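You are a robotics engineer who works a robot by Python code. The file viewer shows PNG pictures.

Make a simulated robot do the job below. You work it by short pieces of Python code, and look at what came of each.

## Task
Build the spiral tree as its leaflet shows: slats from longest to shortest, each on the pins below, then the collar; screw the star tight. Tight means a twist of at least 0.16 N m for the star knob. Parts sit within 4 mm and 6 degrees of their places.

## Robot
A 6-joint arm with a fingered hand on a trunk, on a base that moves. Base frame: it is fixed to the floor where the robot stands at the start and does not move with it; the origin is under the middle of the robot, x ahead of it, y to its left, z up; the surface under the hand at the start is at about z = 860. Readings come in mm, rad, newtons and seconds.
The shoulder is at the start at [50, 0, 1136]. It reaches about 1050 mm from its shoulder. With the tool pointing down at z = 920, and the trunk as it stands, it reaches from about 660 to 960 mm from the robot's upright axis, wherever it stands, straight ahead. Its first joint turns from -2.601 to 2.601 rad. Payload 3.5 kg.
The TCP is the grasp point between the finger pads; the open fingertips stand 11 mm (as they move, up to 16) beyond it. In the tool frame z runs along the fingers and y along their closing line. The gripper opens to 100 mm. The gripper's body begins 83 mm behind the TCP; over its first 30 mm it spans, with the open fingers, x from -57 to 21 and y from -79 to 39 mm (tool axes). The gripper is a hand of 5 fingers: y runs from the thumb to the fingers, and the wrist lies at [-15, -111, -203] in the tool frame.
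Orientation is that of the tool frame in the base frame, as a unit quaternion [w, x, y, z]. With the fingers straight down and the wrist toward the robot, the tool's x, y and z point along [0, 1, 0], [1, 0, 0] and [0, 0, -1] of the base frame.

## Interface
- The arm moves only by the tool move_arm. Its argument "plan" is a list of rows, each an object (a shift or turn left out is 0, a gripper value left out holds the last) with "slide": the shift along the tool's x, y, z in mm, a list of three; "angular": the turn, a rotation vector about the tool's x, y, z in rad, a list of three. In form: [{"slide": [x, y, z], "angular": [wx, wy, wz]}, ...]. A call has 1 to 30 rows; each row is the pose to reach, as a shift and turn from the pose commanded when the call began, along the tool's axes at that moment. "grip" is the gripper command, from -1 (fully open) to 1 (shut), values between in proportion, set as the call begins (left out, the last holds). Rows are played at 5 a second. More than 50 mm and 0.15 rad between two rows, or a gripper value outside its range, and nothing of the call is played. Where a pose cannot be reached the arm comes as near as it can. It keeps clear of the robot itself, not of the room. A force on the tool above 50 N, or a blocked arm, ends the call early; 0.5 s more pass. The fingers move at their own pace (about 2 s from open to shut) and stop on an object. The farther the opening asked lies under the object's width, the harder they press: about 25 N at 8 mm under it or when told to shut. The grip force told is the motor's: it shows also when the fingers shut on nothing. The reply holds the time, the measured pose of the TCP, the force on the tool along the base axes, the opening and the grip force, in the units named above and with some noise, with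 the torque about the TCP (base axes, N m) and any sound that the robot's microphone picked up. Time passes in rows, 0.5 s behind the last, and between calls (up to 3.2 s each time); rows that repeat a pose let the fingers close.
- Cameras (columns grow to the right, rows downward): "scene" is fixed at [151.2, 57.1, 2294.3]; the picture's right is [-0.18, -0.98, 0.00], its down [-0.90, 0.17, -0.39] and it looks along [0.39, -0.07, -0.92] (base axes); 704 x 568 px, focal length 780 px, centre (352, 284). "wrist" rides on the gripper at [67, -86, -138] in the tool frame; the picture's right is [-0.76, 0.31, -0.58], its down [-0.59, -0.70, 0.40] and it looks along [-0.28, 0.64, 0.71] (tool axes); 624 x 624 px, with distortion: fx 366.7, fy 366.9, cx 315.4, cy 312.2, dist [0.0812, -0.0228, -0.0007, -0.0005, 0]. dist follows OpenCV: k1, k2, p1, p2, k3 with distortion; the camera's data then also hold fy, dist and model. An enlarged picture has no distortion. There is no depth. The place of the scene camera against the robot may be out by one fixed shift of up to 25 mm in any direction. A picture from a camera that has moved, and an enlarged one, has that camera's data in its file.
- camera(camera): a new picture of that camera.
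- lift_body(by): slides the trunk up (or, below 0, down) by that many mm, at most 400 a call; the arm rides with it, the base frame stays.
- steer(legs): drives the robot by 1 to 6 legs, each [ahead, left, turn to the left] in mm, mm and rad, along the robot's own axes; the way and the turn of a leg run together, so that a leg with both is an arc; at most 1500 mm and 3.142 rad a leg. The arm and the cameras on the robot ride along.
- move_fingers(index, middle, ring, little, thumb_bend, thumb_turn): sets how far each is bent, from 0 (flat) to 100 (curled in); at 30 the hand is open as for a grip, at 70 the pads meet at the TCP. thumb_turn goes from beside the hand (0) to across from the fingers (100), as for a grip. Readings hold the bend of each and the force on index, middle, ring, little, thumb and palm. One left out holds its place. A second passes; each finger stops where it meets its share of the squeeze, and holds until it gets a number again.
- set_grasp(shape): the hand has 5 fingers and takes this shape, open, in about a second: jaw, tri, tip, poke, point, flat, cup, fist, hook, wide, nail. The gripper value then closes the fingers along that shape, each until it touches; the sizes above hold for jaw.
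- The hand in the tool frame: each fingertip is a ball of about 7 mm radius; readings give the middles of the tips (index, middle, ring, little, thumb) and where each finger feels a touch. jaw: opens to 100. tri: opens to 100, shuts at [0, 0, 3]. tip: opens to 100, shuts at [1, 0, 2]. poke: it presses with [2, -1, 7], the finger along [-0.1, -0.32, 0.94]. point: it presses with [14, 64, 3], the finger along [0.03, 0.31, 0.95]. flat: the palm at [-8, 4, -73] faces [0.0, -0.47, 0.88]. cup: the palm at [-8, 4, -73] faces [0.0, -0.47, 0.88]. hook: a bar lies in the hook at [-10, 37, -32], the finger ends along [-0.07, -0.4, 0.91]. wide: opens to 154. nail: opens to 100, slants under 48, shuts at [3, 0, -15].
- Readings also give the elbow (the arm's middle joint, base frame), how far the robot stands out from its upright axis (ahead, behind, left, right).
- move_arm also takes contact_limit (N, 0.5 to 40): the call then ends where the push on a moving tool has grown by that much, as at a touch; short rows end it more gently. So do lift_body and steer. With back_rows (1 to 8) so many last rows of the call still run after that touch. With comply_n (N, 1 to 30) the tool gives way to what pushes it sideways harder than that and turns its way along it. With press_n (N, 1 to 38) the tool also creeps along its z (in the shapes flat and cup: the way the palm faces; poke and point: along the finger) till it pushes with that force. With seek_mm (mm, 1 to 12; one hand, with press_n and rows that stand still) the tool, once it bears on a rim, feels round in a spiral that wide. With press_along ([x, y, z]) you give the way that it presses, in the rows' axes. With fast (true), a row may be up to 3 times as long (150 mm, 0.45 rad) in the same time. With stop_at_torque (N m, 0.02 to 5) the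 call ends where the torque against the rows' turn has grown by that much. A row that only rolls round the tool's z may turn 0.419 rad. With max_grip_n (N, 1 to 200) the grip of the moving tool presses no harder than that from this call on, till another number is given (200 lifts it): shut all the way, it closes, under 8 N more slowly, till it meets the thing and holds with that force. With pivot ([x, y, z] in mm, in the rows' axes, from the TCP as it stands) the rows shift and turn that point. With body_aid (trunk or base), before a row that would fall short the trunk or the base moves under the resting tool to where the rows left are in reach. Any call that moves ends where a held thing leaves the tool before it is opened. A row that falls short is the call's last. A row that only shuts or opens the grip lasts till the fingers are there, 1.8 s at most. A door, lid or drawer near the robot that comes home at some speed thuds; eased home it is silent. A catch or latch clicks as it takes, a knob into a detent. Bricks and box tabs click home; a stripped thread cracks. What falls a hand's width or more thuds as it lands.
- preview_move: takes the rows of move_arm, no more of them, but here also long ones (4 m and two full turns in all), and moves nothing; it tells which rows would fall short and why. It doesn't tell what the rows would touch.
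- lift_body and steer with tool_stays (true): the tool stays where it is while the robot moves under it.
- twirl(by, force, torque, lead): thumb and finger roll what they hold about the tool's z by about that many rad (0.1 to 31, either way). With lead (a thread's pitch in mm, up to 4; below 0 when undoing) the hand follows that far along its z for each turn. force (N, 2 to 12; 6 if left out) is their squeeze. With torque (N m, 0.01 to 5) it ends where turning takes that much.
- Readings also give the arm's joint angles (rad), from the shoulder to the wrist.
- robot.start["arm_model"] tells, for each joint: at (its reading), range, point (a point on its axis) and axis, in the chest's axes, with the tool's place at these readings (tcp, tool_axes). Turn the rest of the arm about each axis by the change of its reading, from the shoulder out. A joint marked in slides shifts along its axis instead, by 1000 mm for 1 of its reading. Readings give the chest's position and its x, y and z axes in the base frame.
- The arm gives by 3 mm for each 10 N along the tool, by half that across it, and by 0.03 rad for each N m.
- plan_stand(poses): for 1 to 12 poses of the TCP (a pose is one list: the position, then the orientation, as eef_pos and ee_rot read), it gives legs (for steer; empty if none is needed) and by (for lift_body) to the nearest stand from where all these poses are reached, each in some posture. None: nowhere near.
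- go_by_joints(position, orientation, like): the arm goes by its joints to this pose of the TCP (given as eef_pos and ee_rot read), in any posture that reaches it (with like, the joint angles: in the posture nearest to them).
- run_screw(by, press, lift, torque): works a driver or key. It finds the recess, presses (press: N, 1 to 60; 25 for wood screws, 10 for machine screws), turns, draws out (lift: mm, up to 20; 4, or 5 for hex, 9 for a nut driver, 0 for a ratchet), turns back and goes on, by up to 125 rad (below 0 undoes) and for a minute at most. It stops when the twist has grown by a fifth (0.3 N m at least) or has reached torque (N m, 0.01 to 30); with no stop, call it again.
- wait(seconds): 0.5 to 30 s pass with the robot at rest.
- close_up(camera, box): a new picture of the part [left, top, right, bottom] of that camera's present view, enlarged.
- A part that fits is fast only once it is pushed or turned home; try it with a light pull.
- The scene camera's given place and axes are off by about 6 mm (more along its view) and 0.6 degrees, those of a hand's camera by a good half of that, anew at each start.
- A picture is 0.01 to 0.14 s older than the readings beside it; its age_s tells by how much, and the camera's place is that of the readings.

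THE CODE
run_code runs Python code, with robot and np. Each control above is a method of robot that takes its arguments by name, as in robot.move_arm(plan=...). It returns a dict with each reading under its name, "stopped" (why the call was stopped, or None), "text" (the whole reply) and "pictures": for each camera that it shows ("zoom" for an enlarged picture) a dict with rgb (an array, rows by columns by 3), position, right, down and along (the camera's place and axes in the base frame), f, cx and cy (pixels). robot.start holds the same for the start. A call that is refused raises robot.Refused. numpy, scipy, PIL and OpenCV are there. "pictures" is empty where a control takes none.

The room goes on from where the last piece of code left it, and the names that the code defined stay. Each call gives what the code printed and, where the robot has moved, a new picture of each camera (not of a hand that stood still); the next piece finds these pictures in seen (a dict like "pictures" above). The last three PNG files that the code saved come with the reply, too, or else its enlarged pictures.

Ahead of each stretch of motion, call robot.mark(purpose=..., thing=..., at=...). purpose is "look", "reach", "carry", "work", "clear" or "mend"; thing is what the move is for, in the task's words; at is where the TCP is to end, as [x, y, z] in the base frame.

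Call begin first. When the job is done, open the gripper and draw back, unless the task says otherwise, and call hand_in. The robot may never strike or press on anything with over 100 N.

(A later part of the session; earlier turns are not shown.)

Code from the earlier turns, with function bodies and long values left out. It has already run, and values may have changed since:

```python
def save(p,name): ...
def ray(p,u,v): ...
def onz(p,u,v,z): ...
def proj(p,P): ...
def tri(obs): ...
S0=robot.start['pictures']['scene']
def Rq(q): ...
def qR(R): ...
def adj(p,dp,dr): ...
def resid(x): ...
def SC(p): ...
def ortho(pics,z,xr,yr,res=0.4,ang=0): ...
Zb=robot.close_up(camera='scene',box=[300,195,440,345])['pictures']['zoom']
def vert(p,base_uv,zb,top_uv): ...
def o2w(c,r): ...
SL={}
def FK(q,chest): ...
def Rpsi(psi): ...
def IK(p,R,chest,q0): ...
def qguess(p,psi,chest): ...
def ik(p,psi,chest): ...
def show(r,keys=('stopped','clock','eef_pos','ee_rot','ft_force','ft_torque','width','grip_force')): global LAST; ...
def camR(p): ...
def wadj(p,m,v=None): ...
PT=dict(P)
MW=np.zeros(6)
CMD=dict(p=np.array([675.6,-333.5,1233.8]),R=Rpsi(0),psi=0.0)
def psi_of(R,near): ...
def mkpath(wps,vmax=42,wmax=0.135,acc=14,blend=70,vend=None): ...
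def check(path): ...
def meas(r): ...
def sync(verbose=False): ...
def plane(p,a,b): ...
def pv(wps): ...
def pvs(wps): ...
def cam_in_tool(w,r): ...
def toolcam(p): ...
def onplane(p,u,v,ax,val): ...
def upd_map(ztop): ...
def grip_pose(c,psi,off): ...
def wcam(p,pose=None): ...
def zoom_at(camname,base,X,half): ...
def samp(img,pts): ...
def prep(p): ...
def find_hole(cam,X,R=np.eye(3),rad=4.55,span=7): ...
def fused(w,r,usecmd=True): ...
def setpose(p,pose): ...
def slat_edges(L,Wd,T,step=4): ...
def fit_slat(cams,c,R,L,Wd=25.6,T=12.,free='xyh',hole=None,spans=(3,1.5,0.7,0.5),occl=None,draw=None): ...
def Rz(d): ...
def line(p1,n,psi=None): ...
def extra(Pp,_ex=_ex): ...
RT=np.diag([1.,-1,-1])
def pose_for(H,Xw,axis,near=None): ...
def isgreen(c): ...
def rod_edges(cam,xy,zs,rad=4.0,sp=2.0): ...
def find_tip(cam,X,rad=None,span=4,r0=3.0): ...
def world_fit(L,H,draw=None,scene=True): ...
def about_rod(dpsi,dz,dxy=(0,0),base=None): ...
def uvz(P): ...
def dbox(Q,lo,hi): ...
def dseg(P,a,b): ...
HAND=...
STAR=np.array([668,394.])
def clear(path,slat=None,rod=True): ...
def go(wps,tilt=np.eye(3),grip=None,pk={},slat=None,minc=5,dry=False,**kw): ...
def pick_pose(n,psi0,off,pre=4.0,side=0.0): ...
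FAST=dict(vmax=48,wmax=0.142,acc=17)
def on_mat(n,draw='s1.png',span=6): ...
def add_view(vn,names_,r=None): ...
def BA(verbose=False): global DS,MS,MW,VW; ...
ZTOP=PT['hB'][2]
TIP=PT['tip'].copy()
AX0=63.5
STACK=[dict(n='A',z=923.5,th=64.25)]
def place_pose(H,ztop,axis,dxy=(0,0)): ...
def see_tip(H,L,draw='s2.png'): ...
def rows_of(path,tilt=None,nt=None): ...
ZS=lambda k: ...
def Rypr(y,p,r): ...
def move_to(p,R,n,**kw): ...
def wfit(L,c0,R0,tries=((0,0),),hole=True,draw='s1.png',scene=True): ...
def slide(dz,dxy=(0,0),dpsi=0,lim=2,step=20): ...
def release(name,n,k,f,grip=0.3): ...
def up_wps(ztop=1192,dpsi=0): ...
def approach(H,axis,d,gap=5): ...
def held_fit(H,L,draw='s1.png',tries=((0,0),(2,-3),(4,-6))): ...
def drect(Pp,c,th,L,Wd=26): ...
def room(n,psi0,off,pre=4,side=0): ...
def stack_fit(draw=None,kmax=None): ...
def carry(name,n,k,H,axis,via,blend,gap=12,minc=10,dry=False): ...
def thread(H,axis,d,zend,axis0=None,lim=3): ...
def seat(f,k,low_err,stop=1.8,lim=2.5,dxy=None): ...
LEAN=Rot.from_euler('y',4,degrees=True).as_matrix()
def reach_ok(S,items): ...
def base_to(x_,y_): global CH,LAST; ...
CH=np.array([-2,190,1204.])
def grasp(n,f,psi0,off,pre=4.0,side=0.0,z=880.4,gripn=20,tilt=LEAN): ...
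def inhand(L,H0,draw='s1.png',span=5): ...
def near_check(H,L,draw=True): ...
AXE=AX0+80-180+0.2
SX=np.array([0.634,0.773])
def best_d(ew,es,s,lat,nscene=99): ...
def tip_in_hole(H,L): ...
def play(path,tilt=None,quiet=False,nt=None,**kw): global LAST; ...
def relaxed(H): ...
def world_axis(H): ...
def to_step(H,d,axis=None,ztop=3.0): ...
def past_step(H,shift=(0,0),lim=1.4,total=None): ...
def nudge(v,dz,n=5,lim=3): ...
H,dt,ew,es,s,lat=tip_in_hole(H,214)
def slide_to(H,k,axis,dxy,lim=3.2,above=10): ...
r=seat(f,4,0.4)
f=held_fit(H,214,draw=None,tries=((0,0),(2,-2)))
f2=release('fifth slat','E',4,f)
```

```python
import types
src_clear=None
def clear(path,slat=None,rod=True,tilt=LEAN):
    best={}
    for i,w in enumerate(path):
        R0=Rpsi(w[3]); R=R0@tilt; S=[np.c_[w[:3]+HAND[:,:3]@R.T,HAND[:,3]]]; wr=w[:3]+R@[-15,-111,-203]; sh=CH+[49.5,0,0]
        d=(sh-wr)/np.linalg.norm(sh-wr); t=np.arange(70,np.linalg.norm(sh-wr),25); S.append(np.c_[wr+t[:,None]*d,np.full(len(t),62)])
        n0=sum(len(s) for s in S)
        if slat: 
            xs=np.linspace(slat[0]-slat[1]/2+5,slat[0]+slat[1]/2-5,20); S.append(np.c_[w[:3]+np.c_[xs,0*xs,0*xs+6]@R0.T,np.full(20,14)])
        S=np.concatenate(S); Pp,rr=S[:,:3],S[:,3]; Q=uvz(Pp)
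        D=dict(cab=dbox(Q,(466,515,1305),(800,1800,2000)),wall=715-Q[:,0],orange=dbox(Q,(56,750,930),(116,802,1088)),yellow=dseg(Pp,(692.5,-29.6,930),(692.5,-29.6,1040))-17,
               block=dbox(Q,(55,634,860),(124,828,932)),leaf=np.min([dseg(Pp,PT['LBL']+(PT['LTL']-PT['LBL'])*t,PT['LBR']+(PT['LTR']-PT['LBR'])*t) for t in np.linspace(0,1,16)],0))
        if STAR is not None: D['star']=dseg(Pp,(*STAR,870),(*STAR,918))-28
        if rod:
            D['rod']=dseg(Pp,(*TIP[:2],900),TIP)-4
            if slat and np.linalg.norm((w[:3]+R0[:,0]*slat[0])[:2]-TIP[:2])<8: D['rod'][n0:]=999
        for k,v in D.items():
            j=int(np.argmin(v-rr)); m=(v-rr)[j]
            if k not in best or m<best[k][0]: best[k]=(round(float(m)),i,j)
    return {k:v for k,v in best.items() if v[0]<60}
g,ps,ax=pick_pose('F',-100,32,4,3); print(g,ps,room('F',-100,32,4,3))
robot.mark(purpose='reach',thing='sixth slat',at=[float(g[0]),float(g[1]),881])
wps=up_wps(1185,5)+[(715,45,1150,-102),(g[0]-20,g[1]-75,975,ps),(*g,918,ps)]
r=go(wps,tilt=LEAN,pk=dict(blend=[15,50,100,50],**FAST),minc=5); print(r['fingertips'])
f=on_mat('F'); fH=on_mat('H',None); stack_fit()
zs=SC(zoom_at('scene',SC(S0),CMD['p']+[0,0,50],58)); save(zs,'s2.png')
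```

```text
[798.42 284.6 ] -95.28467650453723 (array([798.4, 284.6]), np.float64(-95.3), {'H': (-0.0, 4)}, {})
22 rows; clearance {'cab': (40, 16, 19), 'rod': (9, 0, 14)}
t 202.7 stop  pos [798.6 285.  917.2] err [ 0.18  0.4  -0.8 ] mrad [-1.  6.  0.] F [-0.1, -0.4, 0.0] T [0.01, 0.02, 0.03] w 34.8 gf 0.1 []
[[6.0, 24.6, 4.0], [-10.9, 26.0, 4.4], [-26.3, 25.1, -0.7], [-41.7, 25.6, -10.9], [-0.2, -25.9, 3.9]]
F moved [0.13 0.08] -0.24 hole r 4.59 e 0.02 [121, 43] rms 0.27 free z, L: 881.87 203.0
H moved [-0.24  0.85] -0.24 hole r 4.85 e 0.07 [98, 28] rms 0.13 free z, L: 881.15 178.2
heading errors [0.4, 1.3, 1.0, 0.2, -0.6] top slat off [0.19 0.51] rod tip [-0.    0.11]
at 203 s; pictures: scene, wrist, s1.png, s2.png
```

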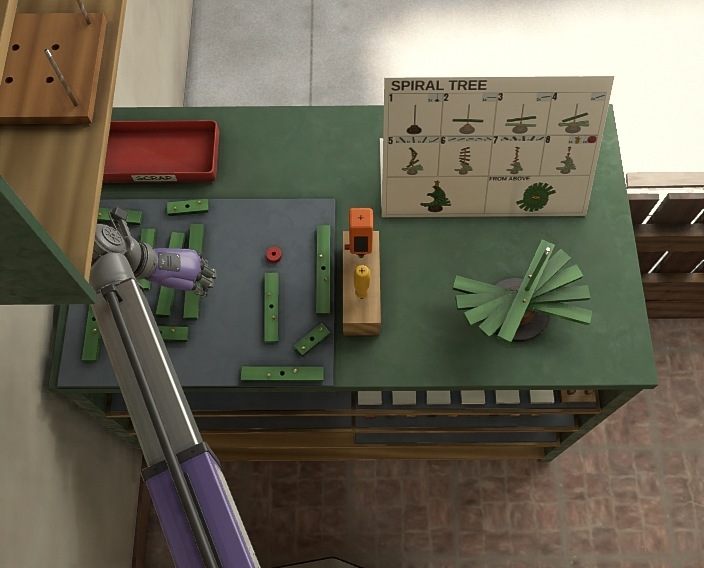

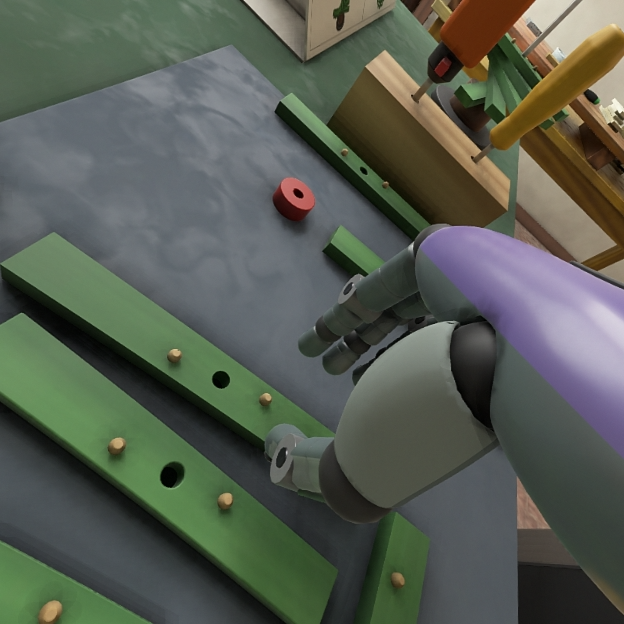

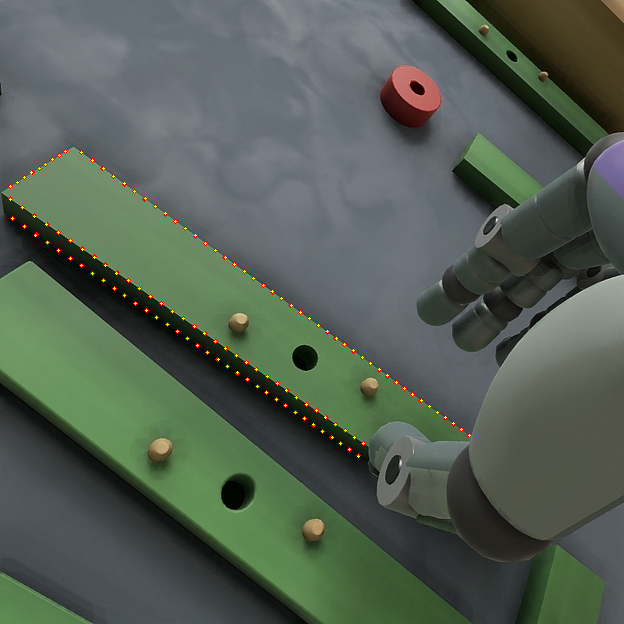

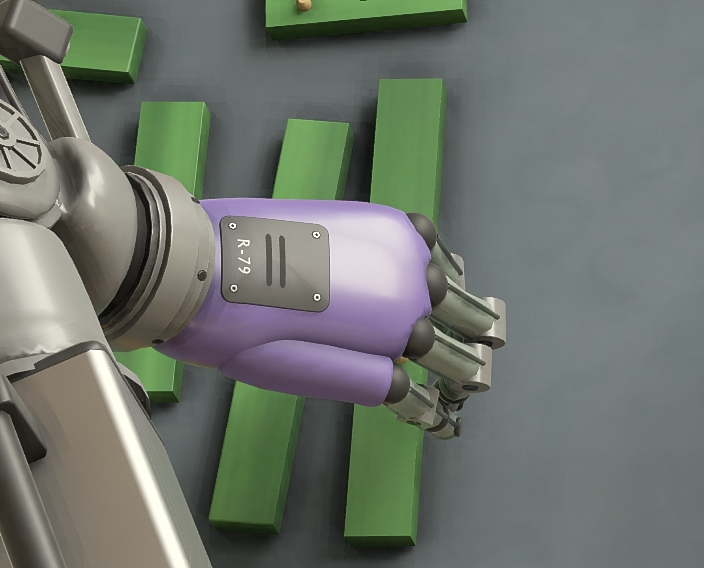

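```python
def in_tool(cam):
    q=dict(cam); R=CMD['R']; q['position']=R.T@(cam['position']-CMD['p'])
    for k in('right','down','along'): q[k]=R.T@cam[k]
    return q
ct=in_tool(zs)
for nm,uv,xx in[('index',(464,270),6),('middle',(506,320),-11),('ring',(492,370),-27),('little',(461,425),-43),('mcp',(447,283),-11),('palm',(432,255),-3)]: print(nm,onplane(ct,*uv,0,xx))
cb=wadj(setpose(dict(seen['wrist']),(CMD['p'],CMD['R'])),MW); zb_=SC(Zb)
for a_,b_ in[((383,51),(250,137)),((508,181),(251,485))]: X,e=tri([(cb,*a_),(zb_,*b_)]); print('block corner',X,e,uvz(X[None])[0])
X,e=tri([(cb,443,67),(zb_,257,196)]); print('trigger',X,e,uvz(X[None])[0])
for uv in[(274,85),(362,85),(318,52),(318,120)]: print(uvz(onz(zb_,*uv,1083)[None])[0])
print('G',uvz(np.r_[SL['G']['c'],881][None]))
def grasp(n,f,psi0,off,pre=4.0,side=0.0,z=880.4,gripn=25,tilt=LEAN,grip=1):
    SL[n]['c']=f['c'][:2].copy(); SL[n]['th']=f['th']
    g,ps,ax=pick_pose(n,psi0,off,pre,side); z0=CMD['p'][2]
    path=np.array([[*(CMD['p'][:2]*0.3+g*0.7),z0-5,CMD['psi']*.3+ps*.7]]+[[*g,zz,ps] for zz in (z0-12,z+19,z+14,z+9.5,z+6,z+3.3,z+1.5,z+0.5,z)])
    r=play(path,tilt=tilt,nt=2,contact_limit=2.5)
    if r['stopped'] and CMD['p'][2]>z+3: print(r['text']); raise RuntimeError('touched early')
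    print(r['finger forces'])
    r=play(line(CMD['p'],8),grip=grip,max_grip_n=gripn); print(r['finger forces'],r['fingertips'])
    return dict(c=tilt.T@[off,0.8,0.2],R=tilt.T@RT@Rz(-5.5))
H=grasp('F',f,-100,32,4,3,grip=0.7)
H=inhand(202,H)
```

```text
index [  6.    42.41 -49.49]
middle [-11.    55.97 -37.37]
ring [-27.    48.49 -26.77]
little [-43.    33.63 -11.44]
mcp [-11.    41.25 -81.25]
palm [ -3.    37.48 -90.32]
block corner [829.85 -18.65 947.35] [np.float64(0.8150251435942486), np.float64(0.8150251435945451)] [124.36 820.61 947.35]
block corner [657.33   5.64 940.39] [np.float64(12.441746824365298), np.float64(12.441746824365422)] [118.61 646.5  940.39]
trigger [783.94 -14.56 970.14] [np.float64(0.7354279553136488), np.float64(0.7354279553133144)] [120.5  774.68 970.14]
[ 111.15  777.75 1083.  ]
[  70.66  777.64 1083.  ]
[  90.82  794.89 1083.  ]
[  91.    759.64 1083.  ]
G [[164.54 771.79 881.  ]]
t 205.5 stop stopped in row 10: the force o pos [798.8 285.3 881.1] err [ 0.24  0.49 -1.11] mrad [-4.  4. -2.] F [0.6, -0.8, 0.7] T [-0.04, 0.02, 0.01] w 34.9 gf 0.0 []
[0.0, 1.1, 0.0, 0.0, 0.0, 0.0]
t 208.0 stop  pos [798.6 285.3 880.9] err [ 0.04  0.49 -1.31] mrad [-2.  4. -4.] F [-0.1, -0.6, 0.0] T [-0.04, 0.0, -0.03] w 21.2 gf 17.9 []
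[9.4, 3.4, 2.1, 0.0, 14.8, 0.1] [[6.2, 17.7, 3.6], [-10.8, 18.3, 2.2], [-27.3, 16.7, 0.4], [-43.1, 14.1, -10.4], [0.5, -18.1, 2.0]]
in hand [31.31  2.52  1.97] ypr [-4.22  3.63  0.98] n [111, 36] rms 0.11 hole r 4.55 e 0.02 sd [0.06 0.11 0.18 0.17 0.25 0.3 ]
at 208 s; pictures: scene, wrist, s1.png
```

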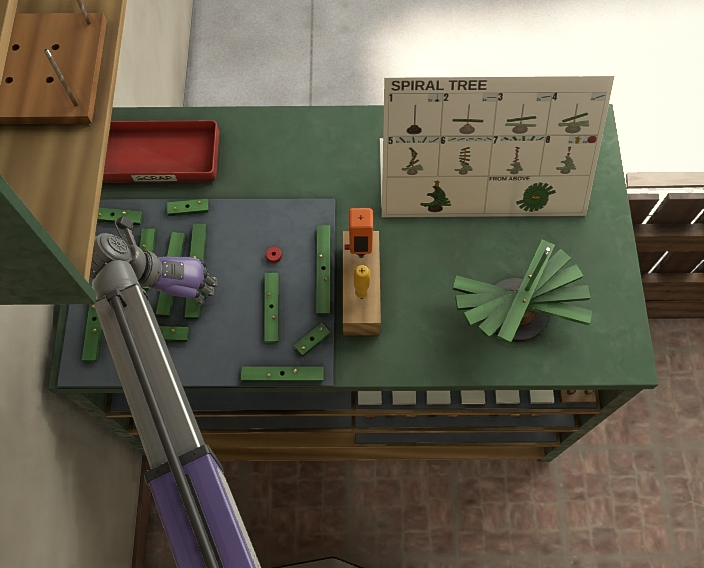

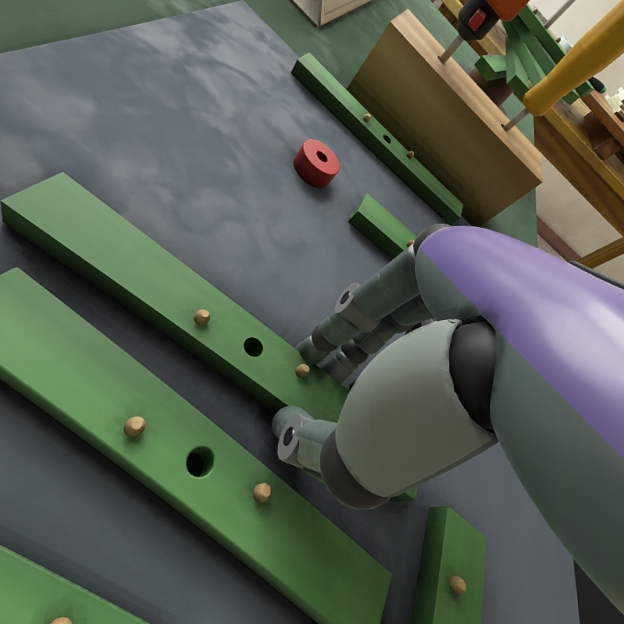

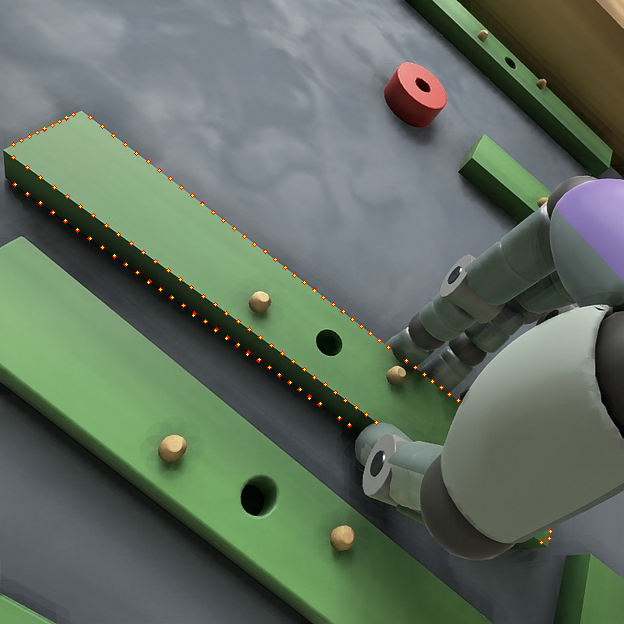

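```python
def relaxed(H):
    y,p_,r_=H['eul']; y2=0.5*(y-4.5)
    return dict(c=np.array([H['c'][0],0.4*H['c'][1]+0.2,H['c'][2]+0.5]),R=RT@Rypr(y2,p_+0.6,r_),eul=np.array([y2,p_+.6,r_]))
H=relaxed(H); c=CMD['p'].copy(); AX=AX0+100-180-0.3
via=[(c[0],c[1]-2,945,CMD['psi']),(760,170,1010,-97),(710,50,1185,-100)]
r=carry('sixth slat','F',5,H,AX,via,[30,70,90],minc=12)
H,ew,es,s,lat,fs=near_check(H,202,draw=False); d=best_d(ew,es,s,lat,fs['n'][0])
r=to_step(H,d,AX); print(r['finger forces'],r['fingertips'])
H,dt,ew,es,s,lat=tip_in_hole(H,202); d=best_d(ew,es,s,lat)
```

```text
22 {'cab': (39, 6, 19), 'rod': (46, 18, 57)}
t 213.6 stop  pos [ 611.7 -320.3 1165. ] err [ 0.67 -0.28  0.18] mrad [1. 5. 4.] F [-0.3, 0.5, 0.4] T [0.02, 0.02, -0.01] w 20.3 gf 17.4 []
[9.1, 3.3, 2.2, 0.1, 14.6, 0.0] [[6.2, 17.7, 3.6], [-10.8, 18.3, 2.2], [-26.9, 17.2, 0.0], [-43.1, 14.1, -10.4], [0.2, -18.3, 1.5]]
in hand [31.35  2.13  3.01] ypr [-3.49  5.06  1.13] n [101, 36] rms 0.13 hole r 4.57 e 0.02 sd [0.07 0.12 0.22 0.23 0.38 0.32]
hole-rod: commanded frame [-0.03 -0.73] side by wrist 0.59 (rod -0.27) | scene [-0.14 -0.84] side 0.28 [109] heading -15.7 [-15.95   1.14   0.39] s [ 0.88 -0.48]
d [-0.06  0.28] true offset [ 0.03 -1.01]
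t 215.6 stop  pos [ 612.7 -319.  1143.2] err [ 1.57 -0.44 -0.67] mrad [ 3.  1. -1.] F [-0.4, 0.0, 0.1] T [0.02, 0.01, -0.01] w 20.3 gf 17.2 []
[9.1, 3.3, 2.3, 0.0, 14.7, 0.0] [[6.2, 17.7, 3.6], [-10.8, 18.3, 2.2], [-26.9, 17.2, 0.0], [-43.1, 14.1, -10.4], [0.2, -18.3, 1.5]]
in hand [31.35  2.14  3.03] ypr [-3.52  5.14  1.13] n [103, 33] rms 0.01 hole r 4.58 e 0.02 sd [0.07 0.12 0.22 0.22 0.37 0.32]
tip seen [-0.36  0.04] side -0.34 rod -0.28 top-tip [0.31 0.23 2.98] bottom-tip [ 0.25  0.31 -9.02] ypr [-16.83   0.38   0.3 ] scene top-rod [-0.35 -0.04] [104] s [ 0.88 -0.47]
d [0.04 0.47] true offset [-0.1 -0.2]
at 216 s; pictures: scene, wrist, s1.png
```

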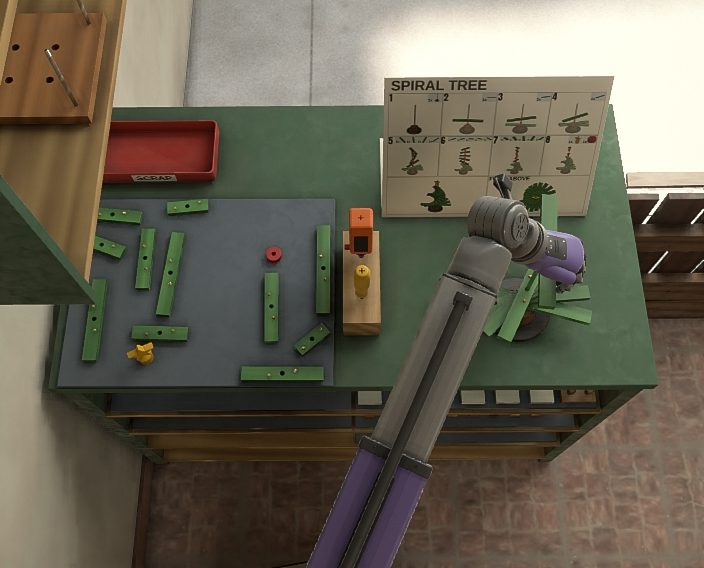

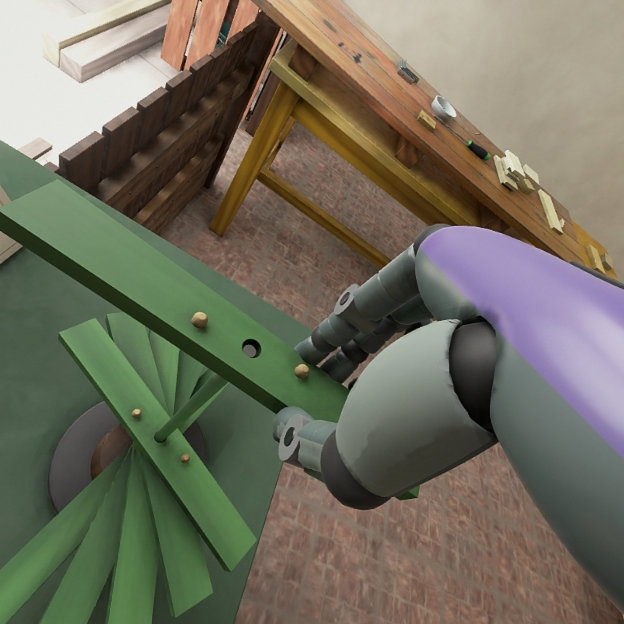

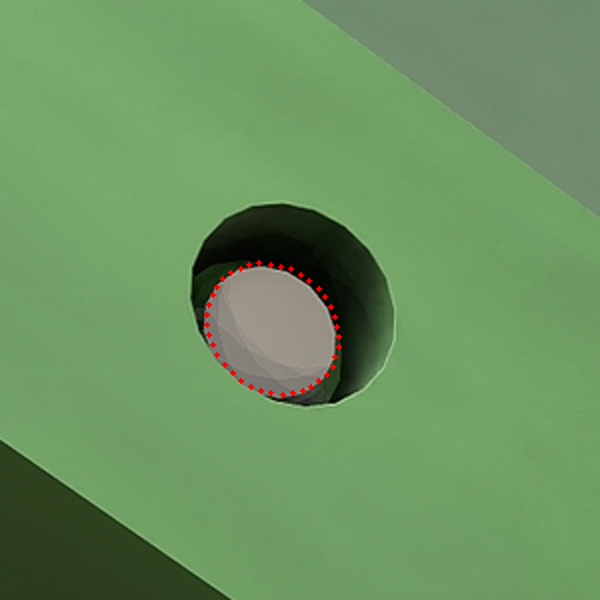

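```python
def offs(dt,ew,es,s,lat):
    o=0.45*(ew-dt)+0.55*es
    if not np.isnan(lat): o=o+s*0.5*((ew@s-lat)-o@s)
    return o
def top_z(H): return (CMD['p']+CMD['R']@H['c'])[2]-TIP[2]
def finish(name,n,k,H,AX,dxy,low,grip=0.3):
    L=SL[n]['L']; r=slide_to(H,k,AX,dxy)
    f=held_fit(H,L,draw=None)
    assert not (r and r['stopped']) and abs(f['eul'][1])<3
    r=seat(f,k,low)
    f=held_fit(H,L,draw=None,tries=((0,0),(2,-2)))
    assert f['c'][2]-ZS(k)<3.8
    if grip is None: return f
    f2=release(name,n,k,f,grip); save(f2['zf'],'s1.png'); return f2
r=past_step(H,-0.7*offs(dt,ew,es,s,lat))
H,dt,ew,es,s,lat=tip_in_hole(H,202); print(top_z(H),offs(dt,ew,es,s,lat))
if top_z(H)<-0.5 and not r['stopped']: f=finish('sixth slat','F',5,H,AX,-0.8*offs(dt,ew,es,s,lat),-0.6,grip=None)
```

```text
t 217.4 stop  pos [ 610.8 -318.2 1139.4] err [-0.3   0.38  0.11] mrad [3. 1. 1.] F [-0.6, 0.6, 0.0] T [-0.01, -0.02, 0.01] w 19.8 gf 15.5 []
in hand [31.42  2.39  2.96] ypr [-3.95  4.73  1.37] n [103, 34] rms 0.06 hole r 4.60 e 0.03 sd [0.09 0.13 0.23 0.24 0.39 0.33]
tip seen [0.04 0.12] side -0.02 rod 0.16 top-tip [-0.11 -0.13 -1.52] bottom-tip [ -0.07  -0.02 -13.52] ypr [-17.25  -0.04   0.57] scene top-rod [-0.69 -0.27] [105] s [ 0.88 -0.47]
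-1.5235392543331727 [-0.4  -0.22]
t 224.0 stop  pos [ 610.3 -320.   994.6] err [-1.05 -1.35  0.77] mrad [3. 1. 1.] F [-0.7, 0.4, -0.4] T [-0.02, -0.02, -0.01] w 19.7 gf 14.7 []
wrist [  0.71   0.76 993.19] [-16.82   0.58  -0.45] [108, 37] 0.06
scene: [ -0.24   0.04 993.19] -16.62 [89]
rod side -0.42 [ 0.89 -0.46]
heading error -0.2, lower -0.6
t 225.8 stop  pos [ 612.  -317.8  986.5] err [0.5  0.99 0.56] mrad [ 3.  1. -3.] F [-0.6, -0.4, -0.3] T [0.01, 0.01, 0.04] w 19.8 gf 14.4 []
wrist [  0.99   0.7  985.28] [-16.63   0.67  -0.53] [106, 37] 0.08
scene: [  0.29   0.89 985.28] -16.64 [86]
rod side -0.01 [ 0.89 -0.46]
at 226 s; pictures: scene, wrist, s1.png
```

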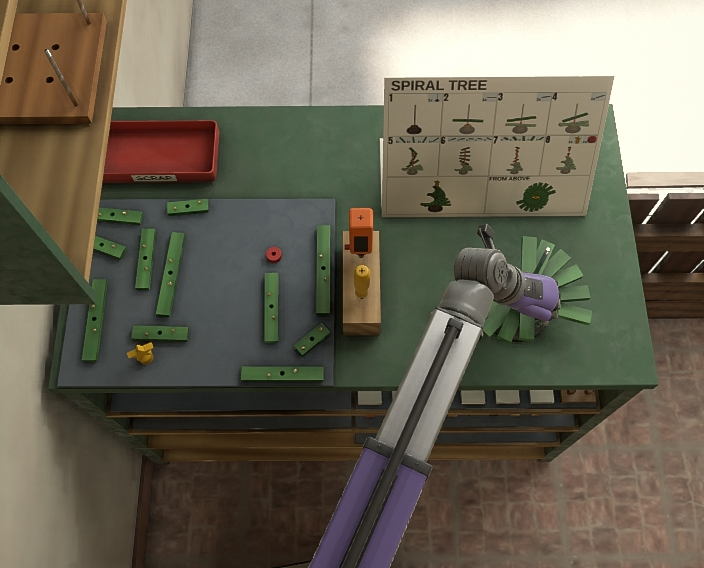

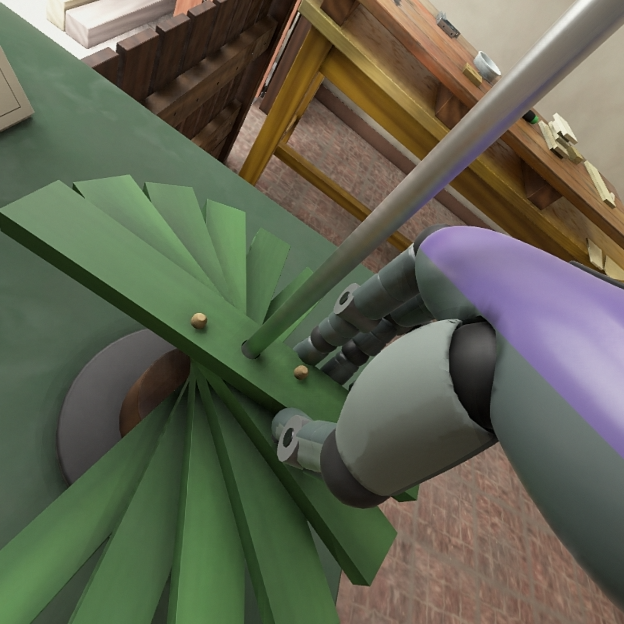

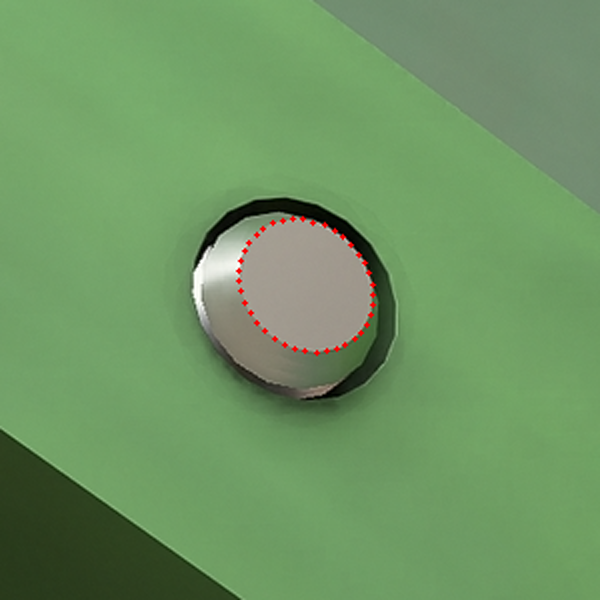

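```python
robot.mark(purpose='clear',thing='sixth slat',at=[float(v) for v in CMD['p']+[0,0,30]])
r=robot.move_fingers(index=30,middle=30,ring=30,little=30,thumb_bend=55); LAST=r; print(r['bend'],r['fingertips'],r['finger forces'])
f2=wfit(202,np.r_[TIP[:2],ZS(5)],Rz(f['eul'][0]),draw=None); STACK.append(dict(n='F',z=f2['c'][2],th=f2['fs']['th'])); print(f2['c'][2]-ZS(5))
HAND0=HAND.copy(); HAND0[[8,9,10]]=[[6,33,-45,10],[-27,39,-27,10],[-11,46,-37,10]]
HANDW=HAND0.copy(); HANDW[[0,1,2,3]]=[[6,56,0,8],[-11,57,4,8],[-28,57,0,8],[-43,53,-21,8]]; HANDW[[8,9,10]]=[[6,47,-45,10],[-27,53,-30,10],[-11,57,-35,10]]
HAND=HANDW
SL['G']['th']=-9.7
g,ps,ax=pick_pose('G',-100,22,0,-36); print(g,ps,uvz(np.r_[g,881][None]))
robot.mark(purpose='reach',thing='seventh slat',at=[float(g[0]),float(g[1]),885])
wps=up_wps(1185,0)+[(g[0]-25,g[1]+10,1165,ps),(g[0],g[1]+14,1000,ps),(g[0],g[1]+3,918,ps)]
path=go(wps,tilt=LEAN,pk=dict(blend=[15,50,70,50],**FAST),dry=True)
print(clear([np.r_[g,885,ps]]))
```

```text
[30.0, 30.0, 37.0, 31.0, 45.0, 100.0] [[6.0, 55.0, 0.4], [-11.0, 56.9, 2.8], [-27.1, 47.8, 1.5], [-43.3, 52.9, -19.1], [-4.0, -27.0, 1.4]] [0.0, 0.0, 0.0, 0.1, 0.0, 0.1]
wrist [  0.44   1.09 984.  ] [-13.98   0.08  -0.02] [117, 39] 0.11
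scene: [ -0.4   0.9 984. ] -13.98 [100]
0.5016106231755657
[773.05  68.52] -99.7 [[200.46 749.67 881.  ]]
20 rows; clearance {'orange': (23, 19, 10), 'yellow': (38, 19, 3), 'block': (14, 19, 2), 'rod': (11, 0, 14)}
every row is in reach
{'orange': (22, 0, 10), 'yellow': (41, 0, 3), 'block': (9, 0, 10)}
at 227 s; pictures: scene, wrist, 654_zoom.png, 655_zoom.png, 656_zoom.png
```

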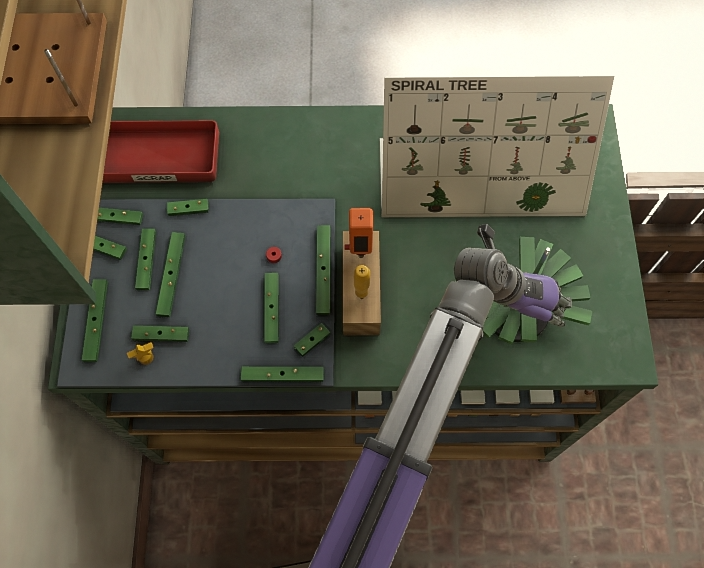

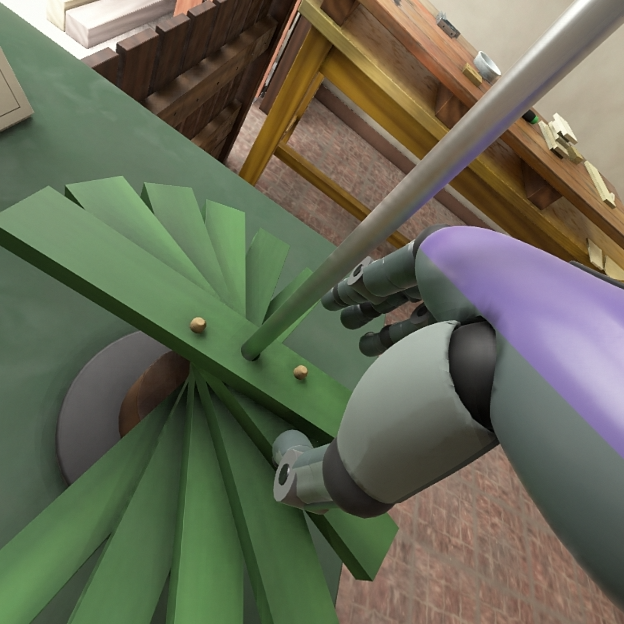

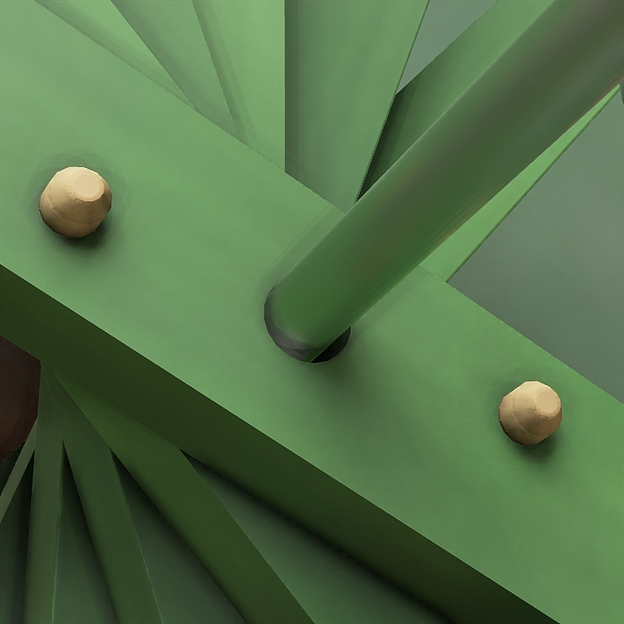

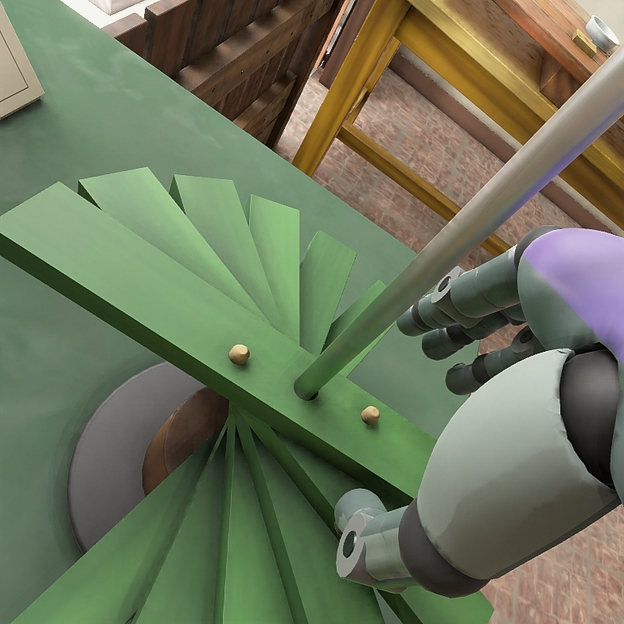

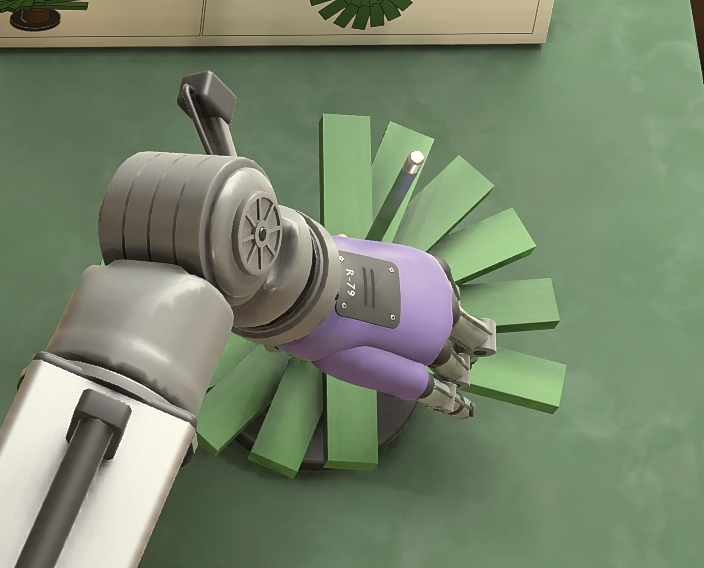

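```python
ct=in_tool(f2['zs'])
for nm,uv,xx in[('a',(496,335),-11),('a as index',(496,335),6),('b',(471,370),-27),('little',(475,408),-43)]: print(nm,onplane(ct,*uv,0,xx))
wps[-1]=(g[0],g[1]+5,925,ps)
r=go(wps,tilt=LEAN,pk=dict(blend=[15,50,70,50],**FAST),minc=8); print(r['bend'],r['fingertips'])
f=on_mat('G'); stack_fit()
zs=SC(zoom_at('scene',SC(S0),CMD['p']+[0,-30,30],58)); save(zs,'s2.png')
```

```text
a [-11.    66.66 -43.48]
a as index [ 6.   80.16 10.46]
b [-27.    55.75 -32.83]
little [-43.    60.57 -17.93]
20 rows; clearance {'orange': (25, 19, 10), 'yellow': (40, 19, 3), 'block': (16, 19, 2), 'rod': (11, 0, 14)}
t 232.3 stop  pos [773.5  73.7 925.3] err [0.45 0.18 0.3 ] mrad [-4. -4. -3.] F [0.6, -0.4, 0.0] T [-0.03, 0.0, 0.02] w 64.5 gf 0.1 []
[30.0, 30.0, 31.0, 30.0, 45.0, 100.0] [[6.0, 55.0, 0.4], [-10.6, 56.9, 3.9], [-26.8, 57.1, 0.2], [-42.3, 53.5, -21.0], [-3.7, -23.7, 1.0]]
G moved [-1.1   1.16] 0.46 hole r 4.80 e 0.08 [121, 58] rms 0.68 free z, L: 876.89 193.3
heading errors [0.4, 1.2, 0.9, 0.2, 0.9, 2.1] top slat off [-0.24  0.72] rod tip [0.04 0.06]
at 232 s; pictures: scene, wrist, s1.png, s2.png
```

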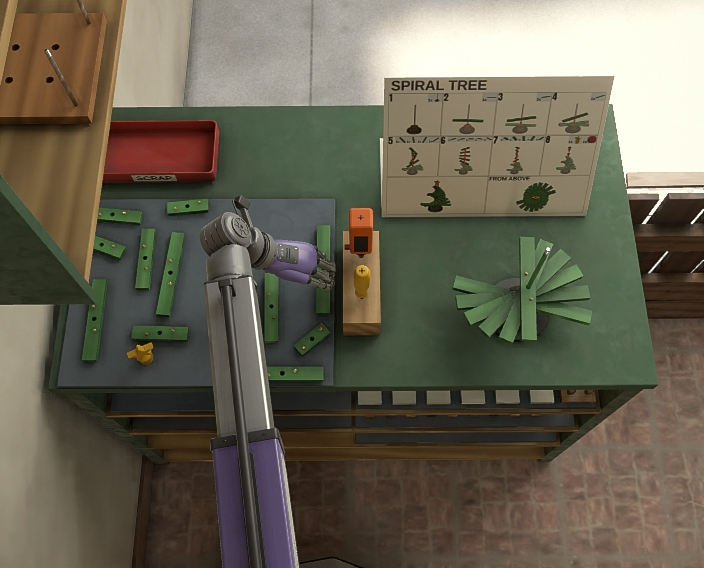

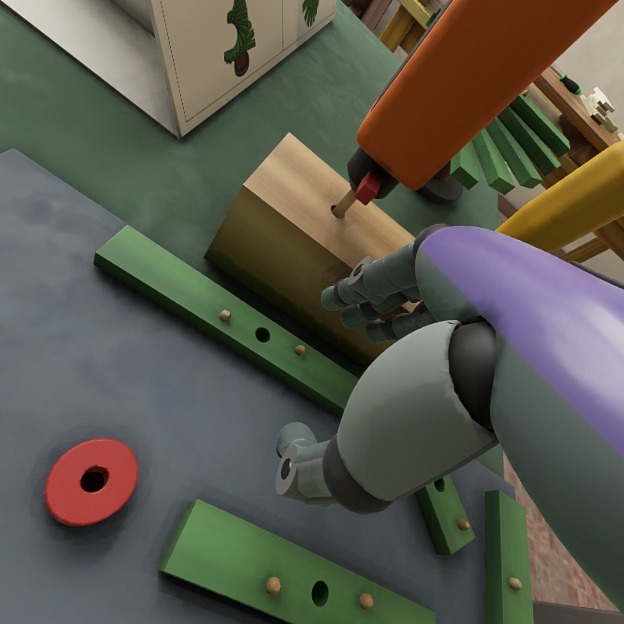

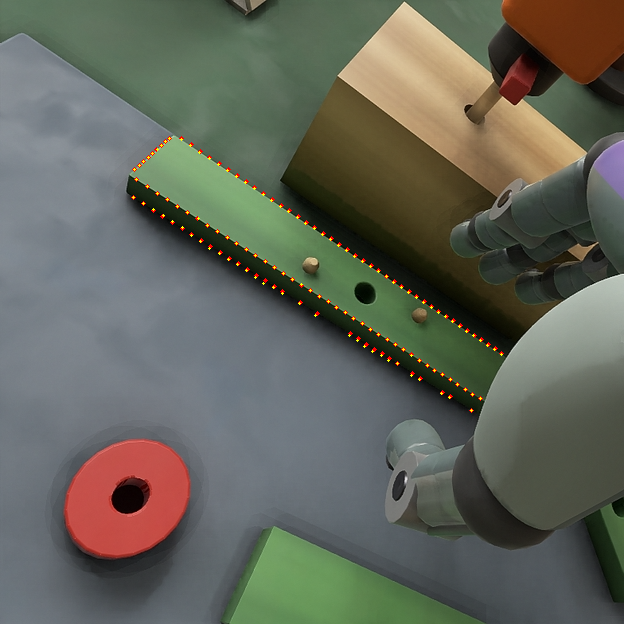

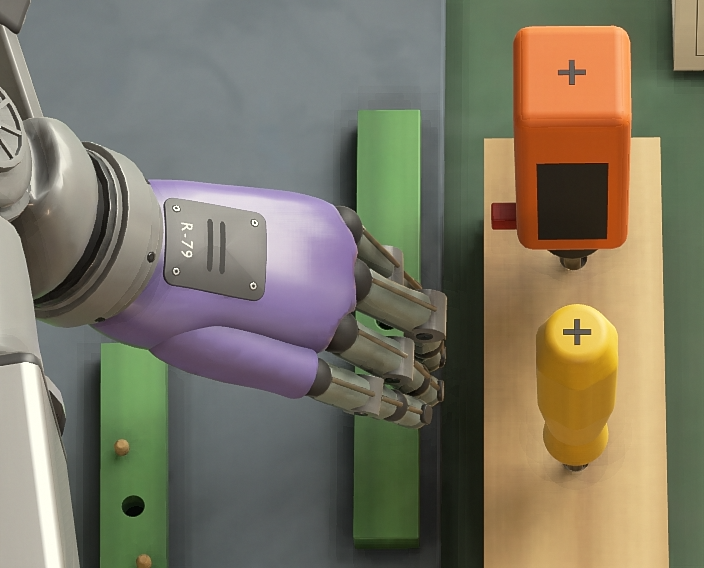

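```python
pose=(CMD['p'].copy(),CMD['R'].copy()); w=robot.camera(camera='wrist')['pictures']['wrist']; cb=wadj(setpose(dict(w),pose),MW)
X=np.r_[SL['G']['c'],ZTOP]; zh=wadj(setpose(zoom_at('wrist',cb,X,55),pose),MW); ze=wadj(setpose(zoom_at('wrist',cb,X+[75,-13,-5],55),pose),MW)
save(ze,'s2.png')
for fr in('xyh','xyhWT','xyzhL'):
    g_=fit_slat([zh,ze],X,Rz(-9.7),190,26,12,free=fr,draw='s1.png'); print(fr,g_['c']-X,g_['th'],g_['dim'],g_['n'],g_['rms'])
g_=fit_slat([zs],X,Rz(-9.7),190,26,12,free='xyhWTL'); print('scene',g_['c']-X,g_['th'],g_['dim'],g_['n'],g_['rms'])
```

```text
xyh [-1.28  1.18  0.  ] -9.257511838820593 [190.  26.  12.] [51, 45] 0.3926111133779099
xyhWT [-1.22  1.52  0.  ] -9.250431238377823 [190.    25.35  11.84] [51, 45] 0.010419329815369019
xyzhL [-0.27 -1.56 -4.38] -9.24576869612206 [189.99  26.    12.  ] [53, 46] 0.239697129782899
scene [-0.18  0.09  0.  ] -9.50052433040869 [189.69  25.85   0.05] [86] 0.2307399970258742
at 232 s; pictures: s2.png, s1.png
```

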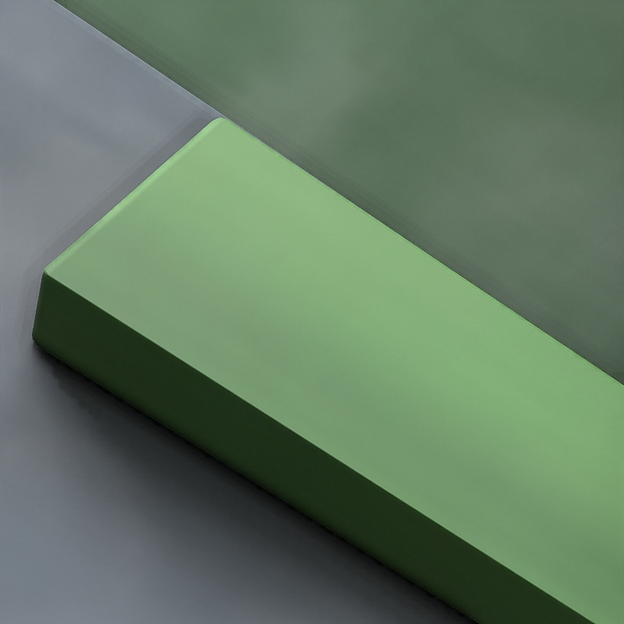

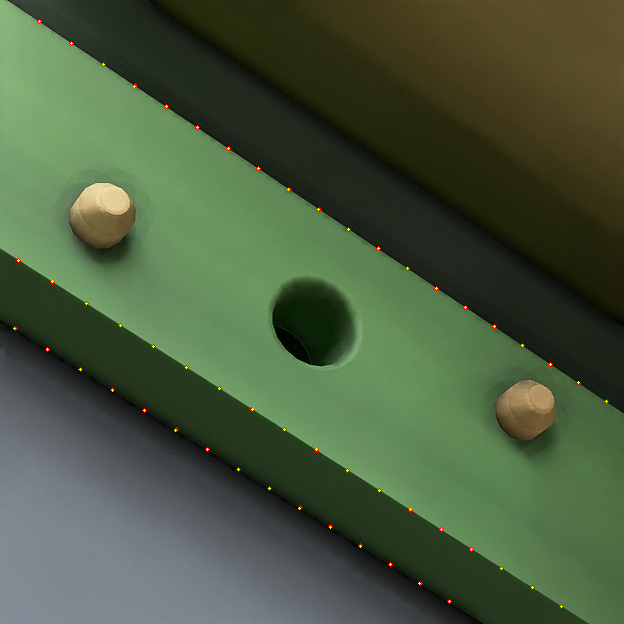

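```python
g,ps,ax=pick_pose('G',-100,12,0,-35); print(uvz(np.r_[g,881][None]))
path=np.array([[*(CMD['p'][:2]*.4+g*.6),919,ps],[*g,911,ps]]+[[*g,z,ps] for z in(903,897,892,888.5,886.5,885.8)])
r=play(path,contact_limit=2.5); assert not r['stopped']
robot.mark(purpose='work',thing='seventh slat, sweep it away from the tool block',at=[float(g[0]),float(g[1]),885.8])
r=play(line(CMD['p'],7),grip=0.28); print(r['bend'],r['fingertips'],r['finger forces'])
HAND=HAND0
```

```text
[[199.49 759.67 881.  ]]
t 234.6 stop  pos [782.6  64.8 885.7] err [-0.14 -1.05 -0.1 ] mrad [-6.  4. -3.] F [-0.1, -0.2, 0.0] T [0.01, 0.0, 0.0] w 64.5 gf 0.1 []
t 237.8 stop  pos [782.6  64.8 885.7] err [-0.14 -1.05 -0.1 ] mrad [-6.  4. -3.] F [-0.2, 0.5, -0.6] T [-0.02, -0.01, 0.0] w 35.5 gf 0.0 []
[55.0, 55.0, 56.0, 56.0, 55.0, 100.0] [[6.2, 24.2, 4.1], [-11.1, 25.3, 2.7], [-27.7, 26.0, -0.1], [-43.3, 26.9, -10.8], [0.0, -26.2, 2.9]] [0.1, 0.0, 0.1, 0.1, 0.0, 0.0]
at 238 s; pictures: scene, wrist
```

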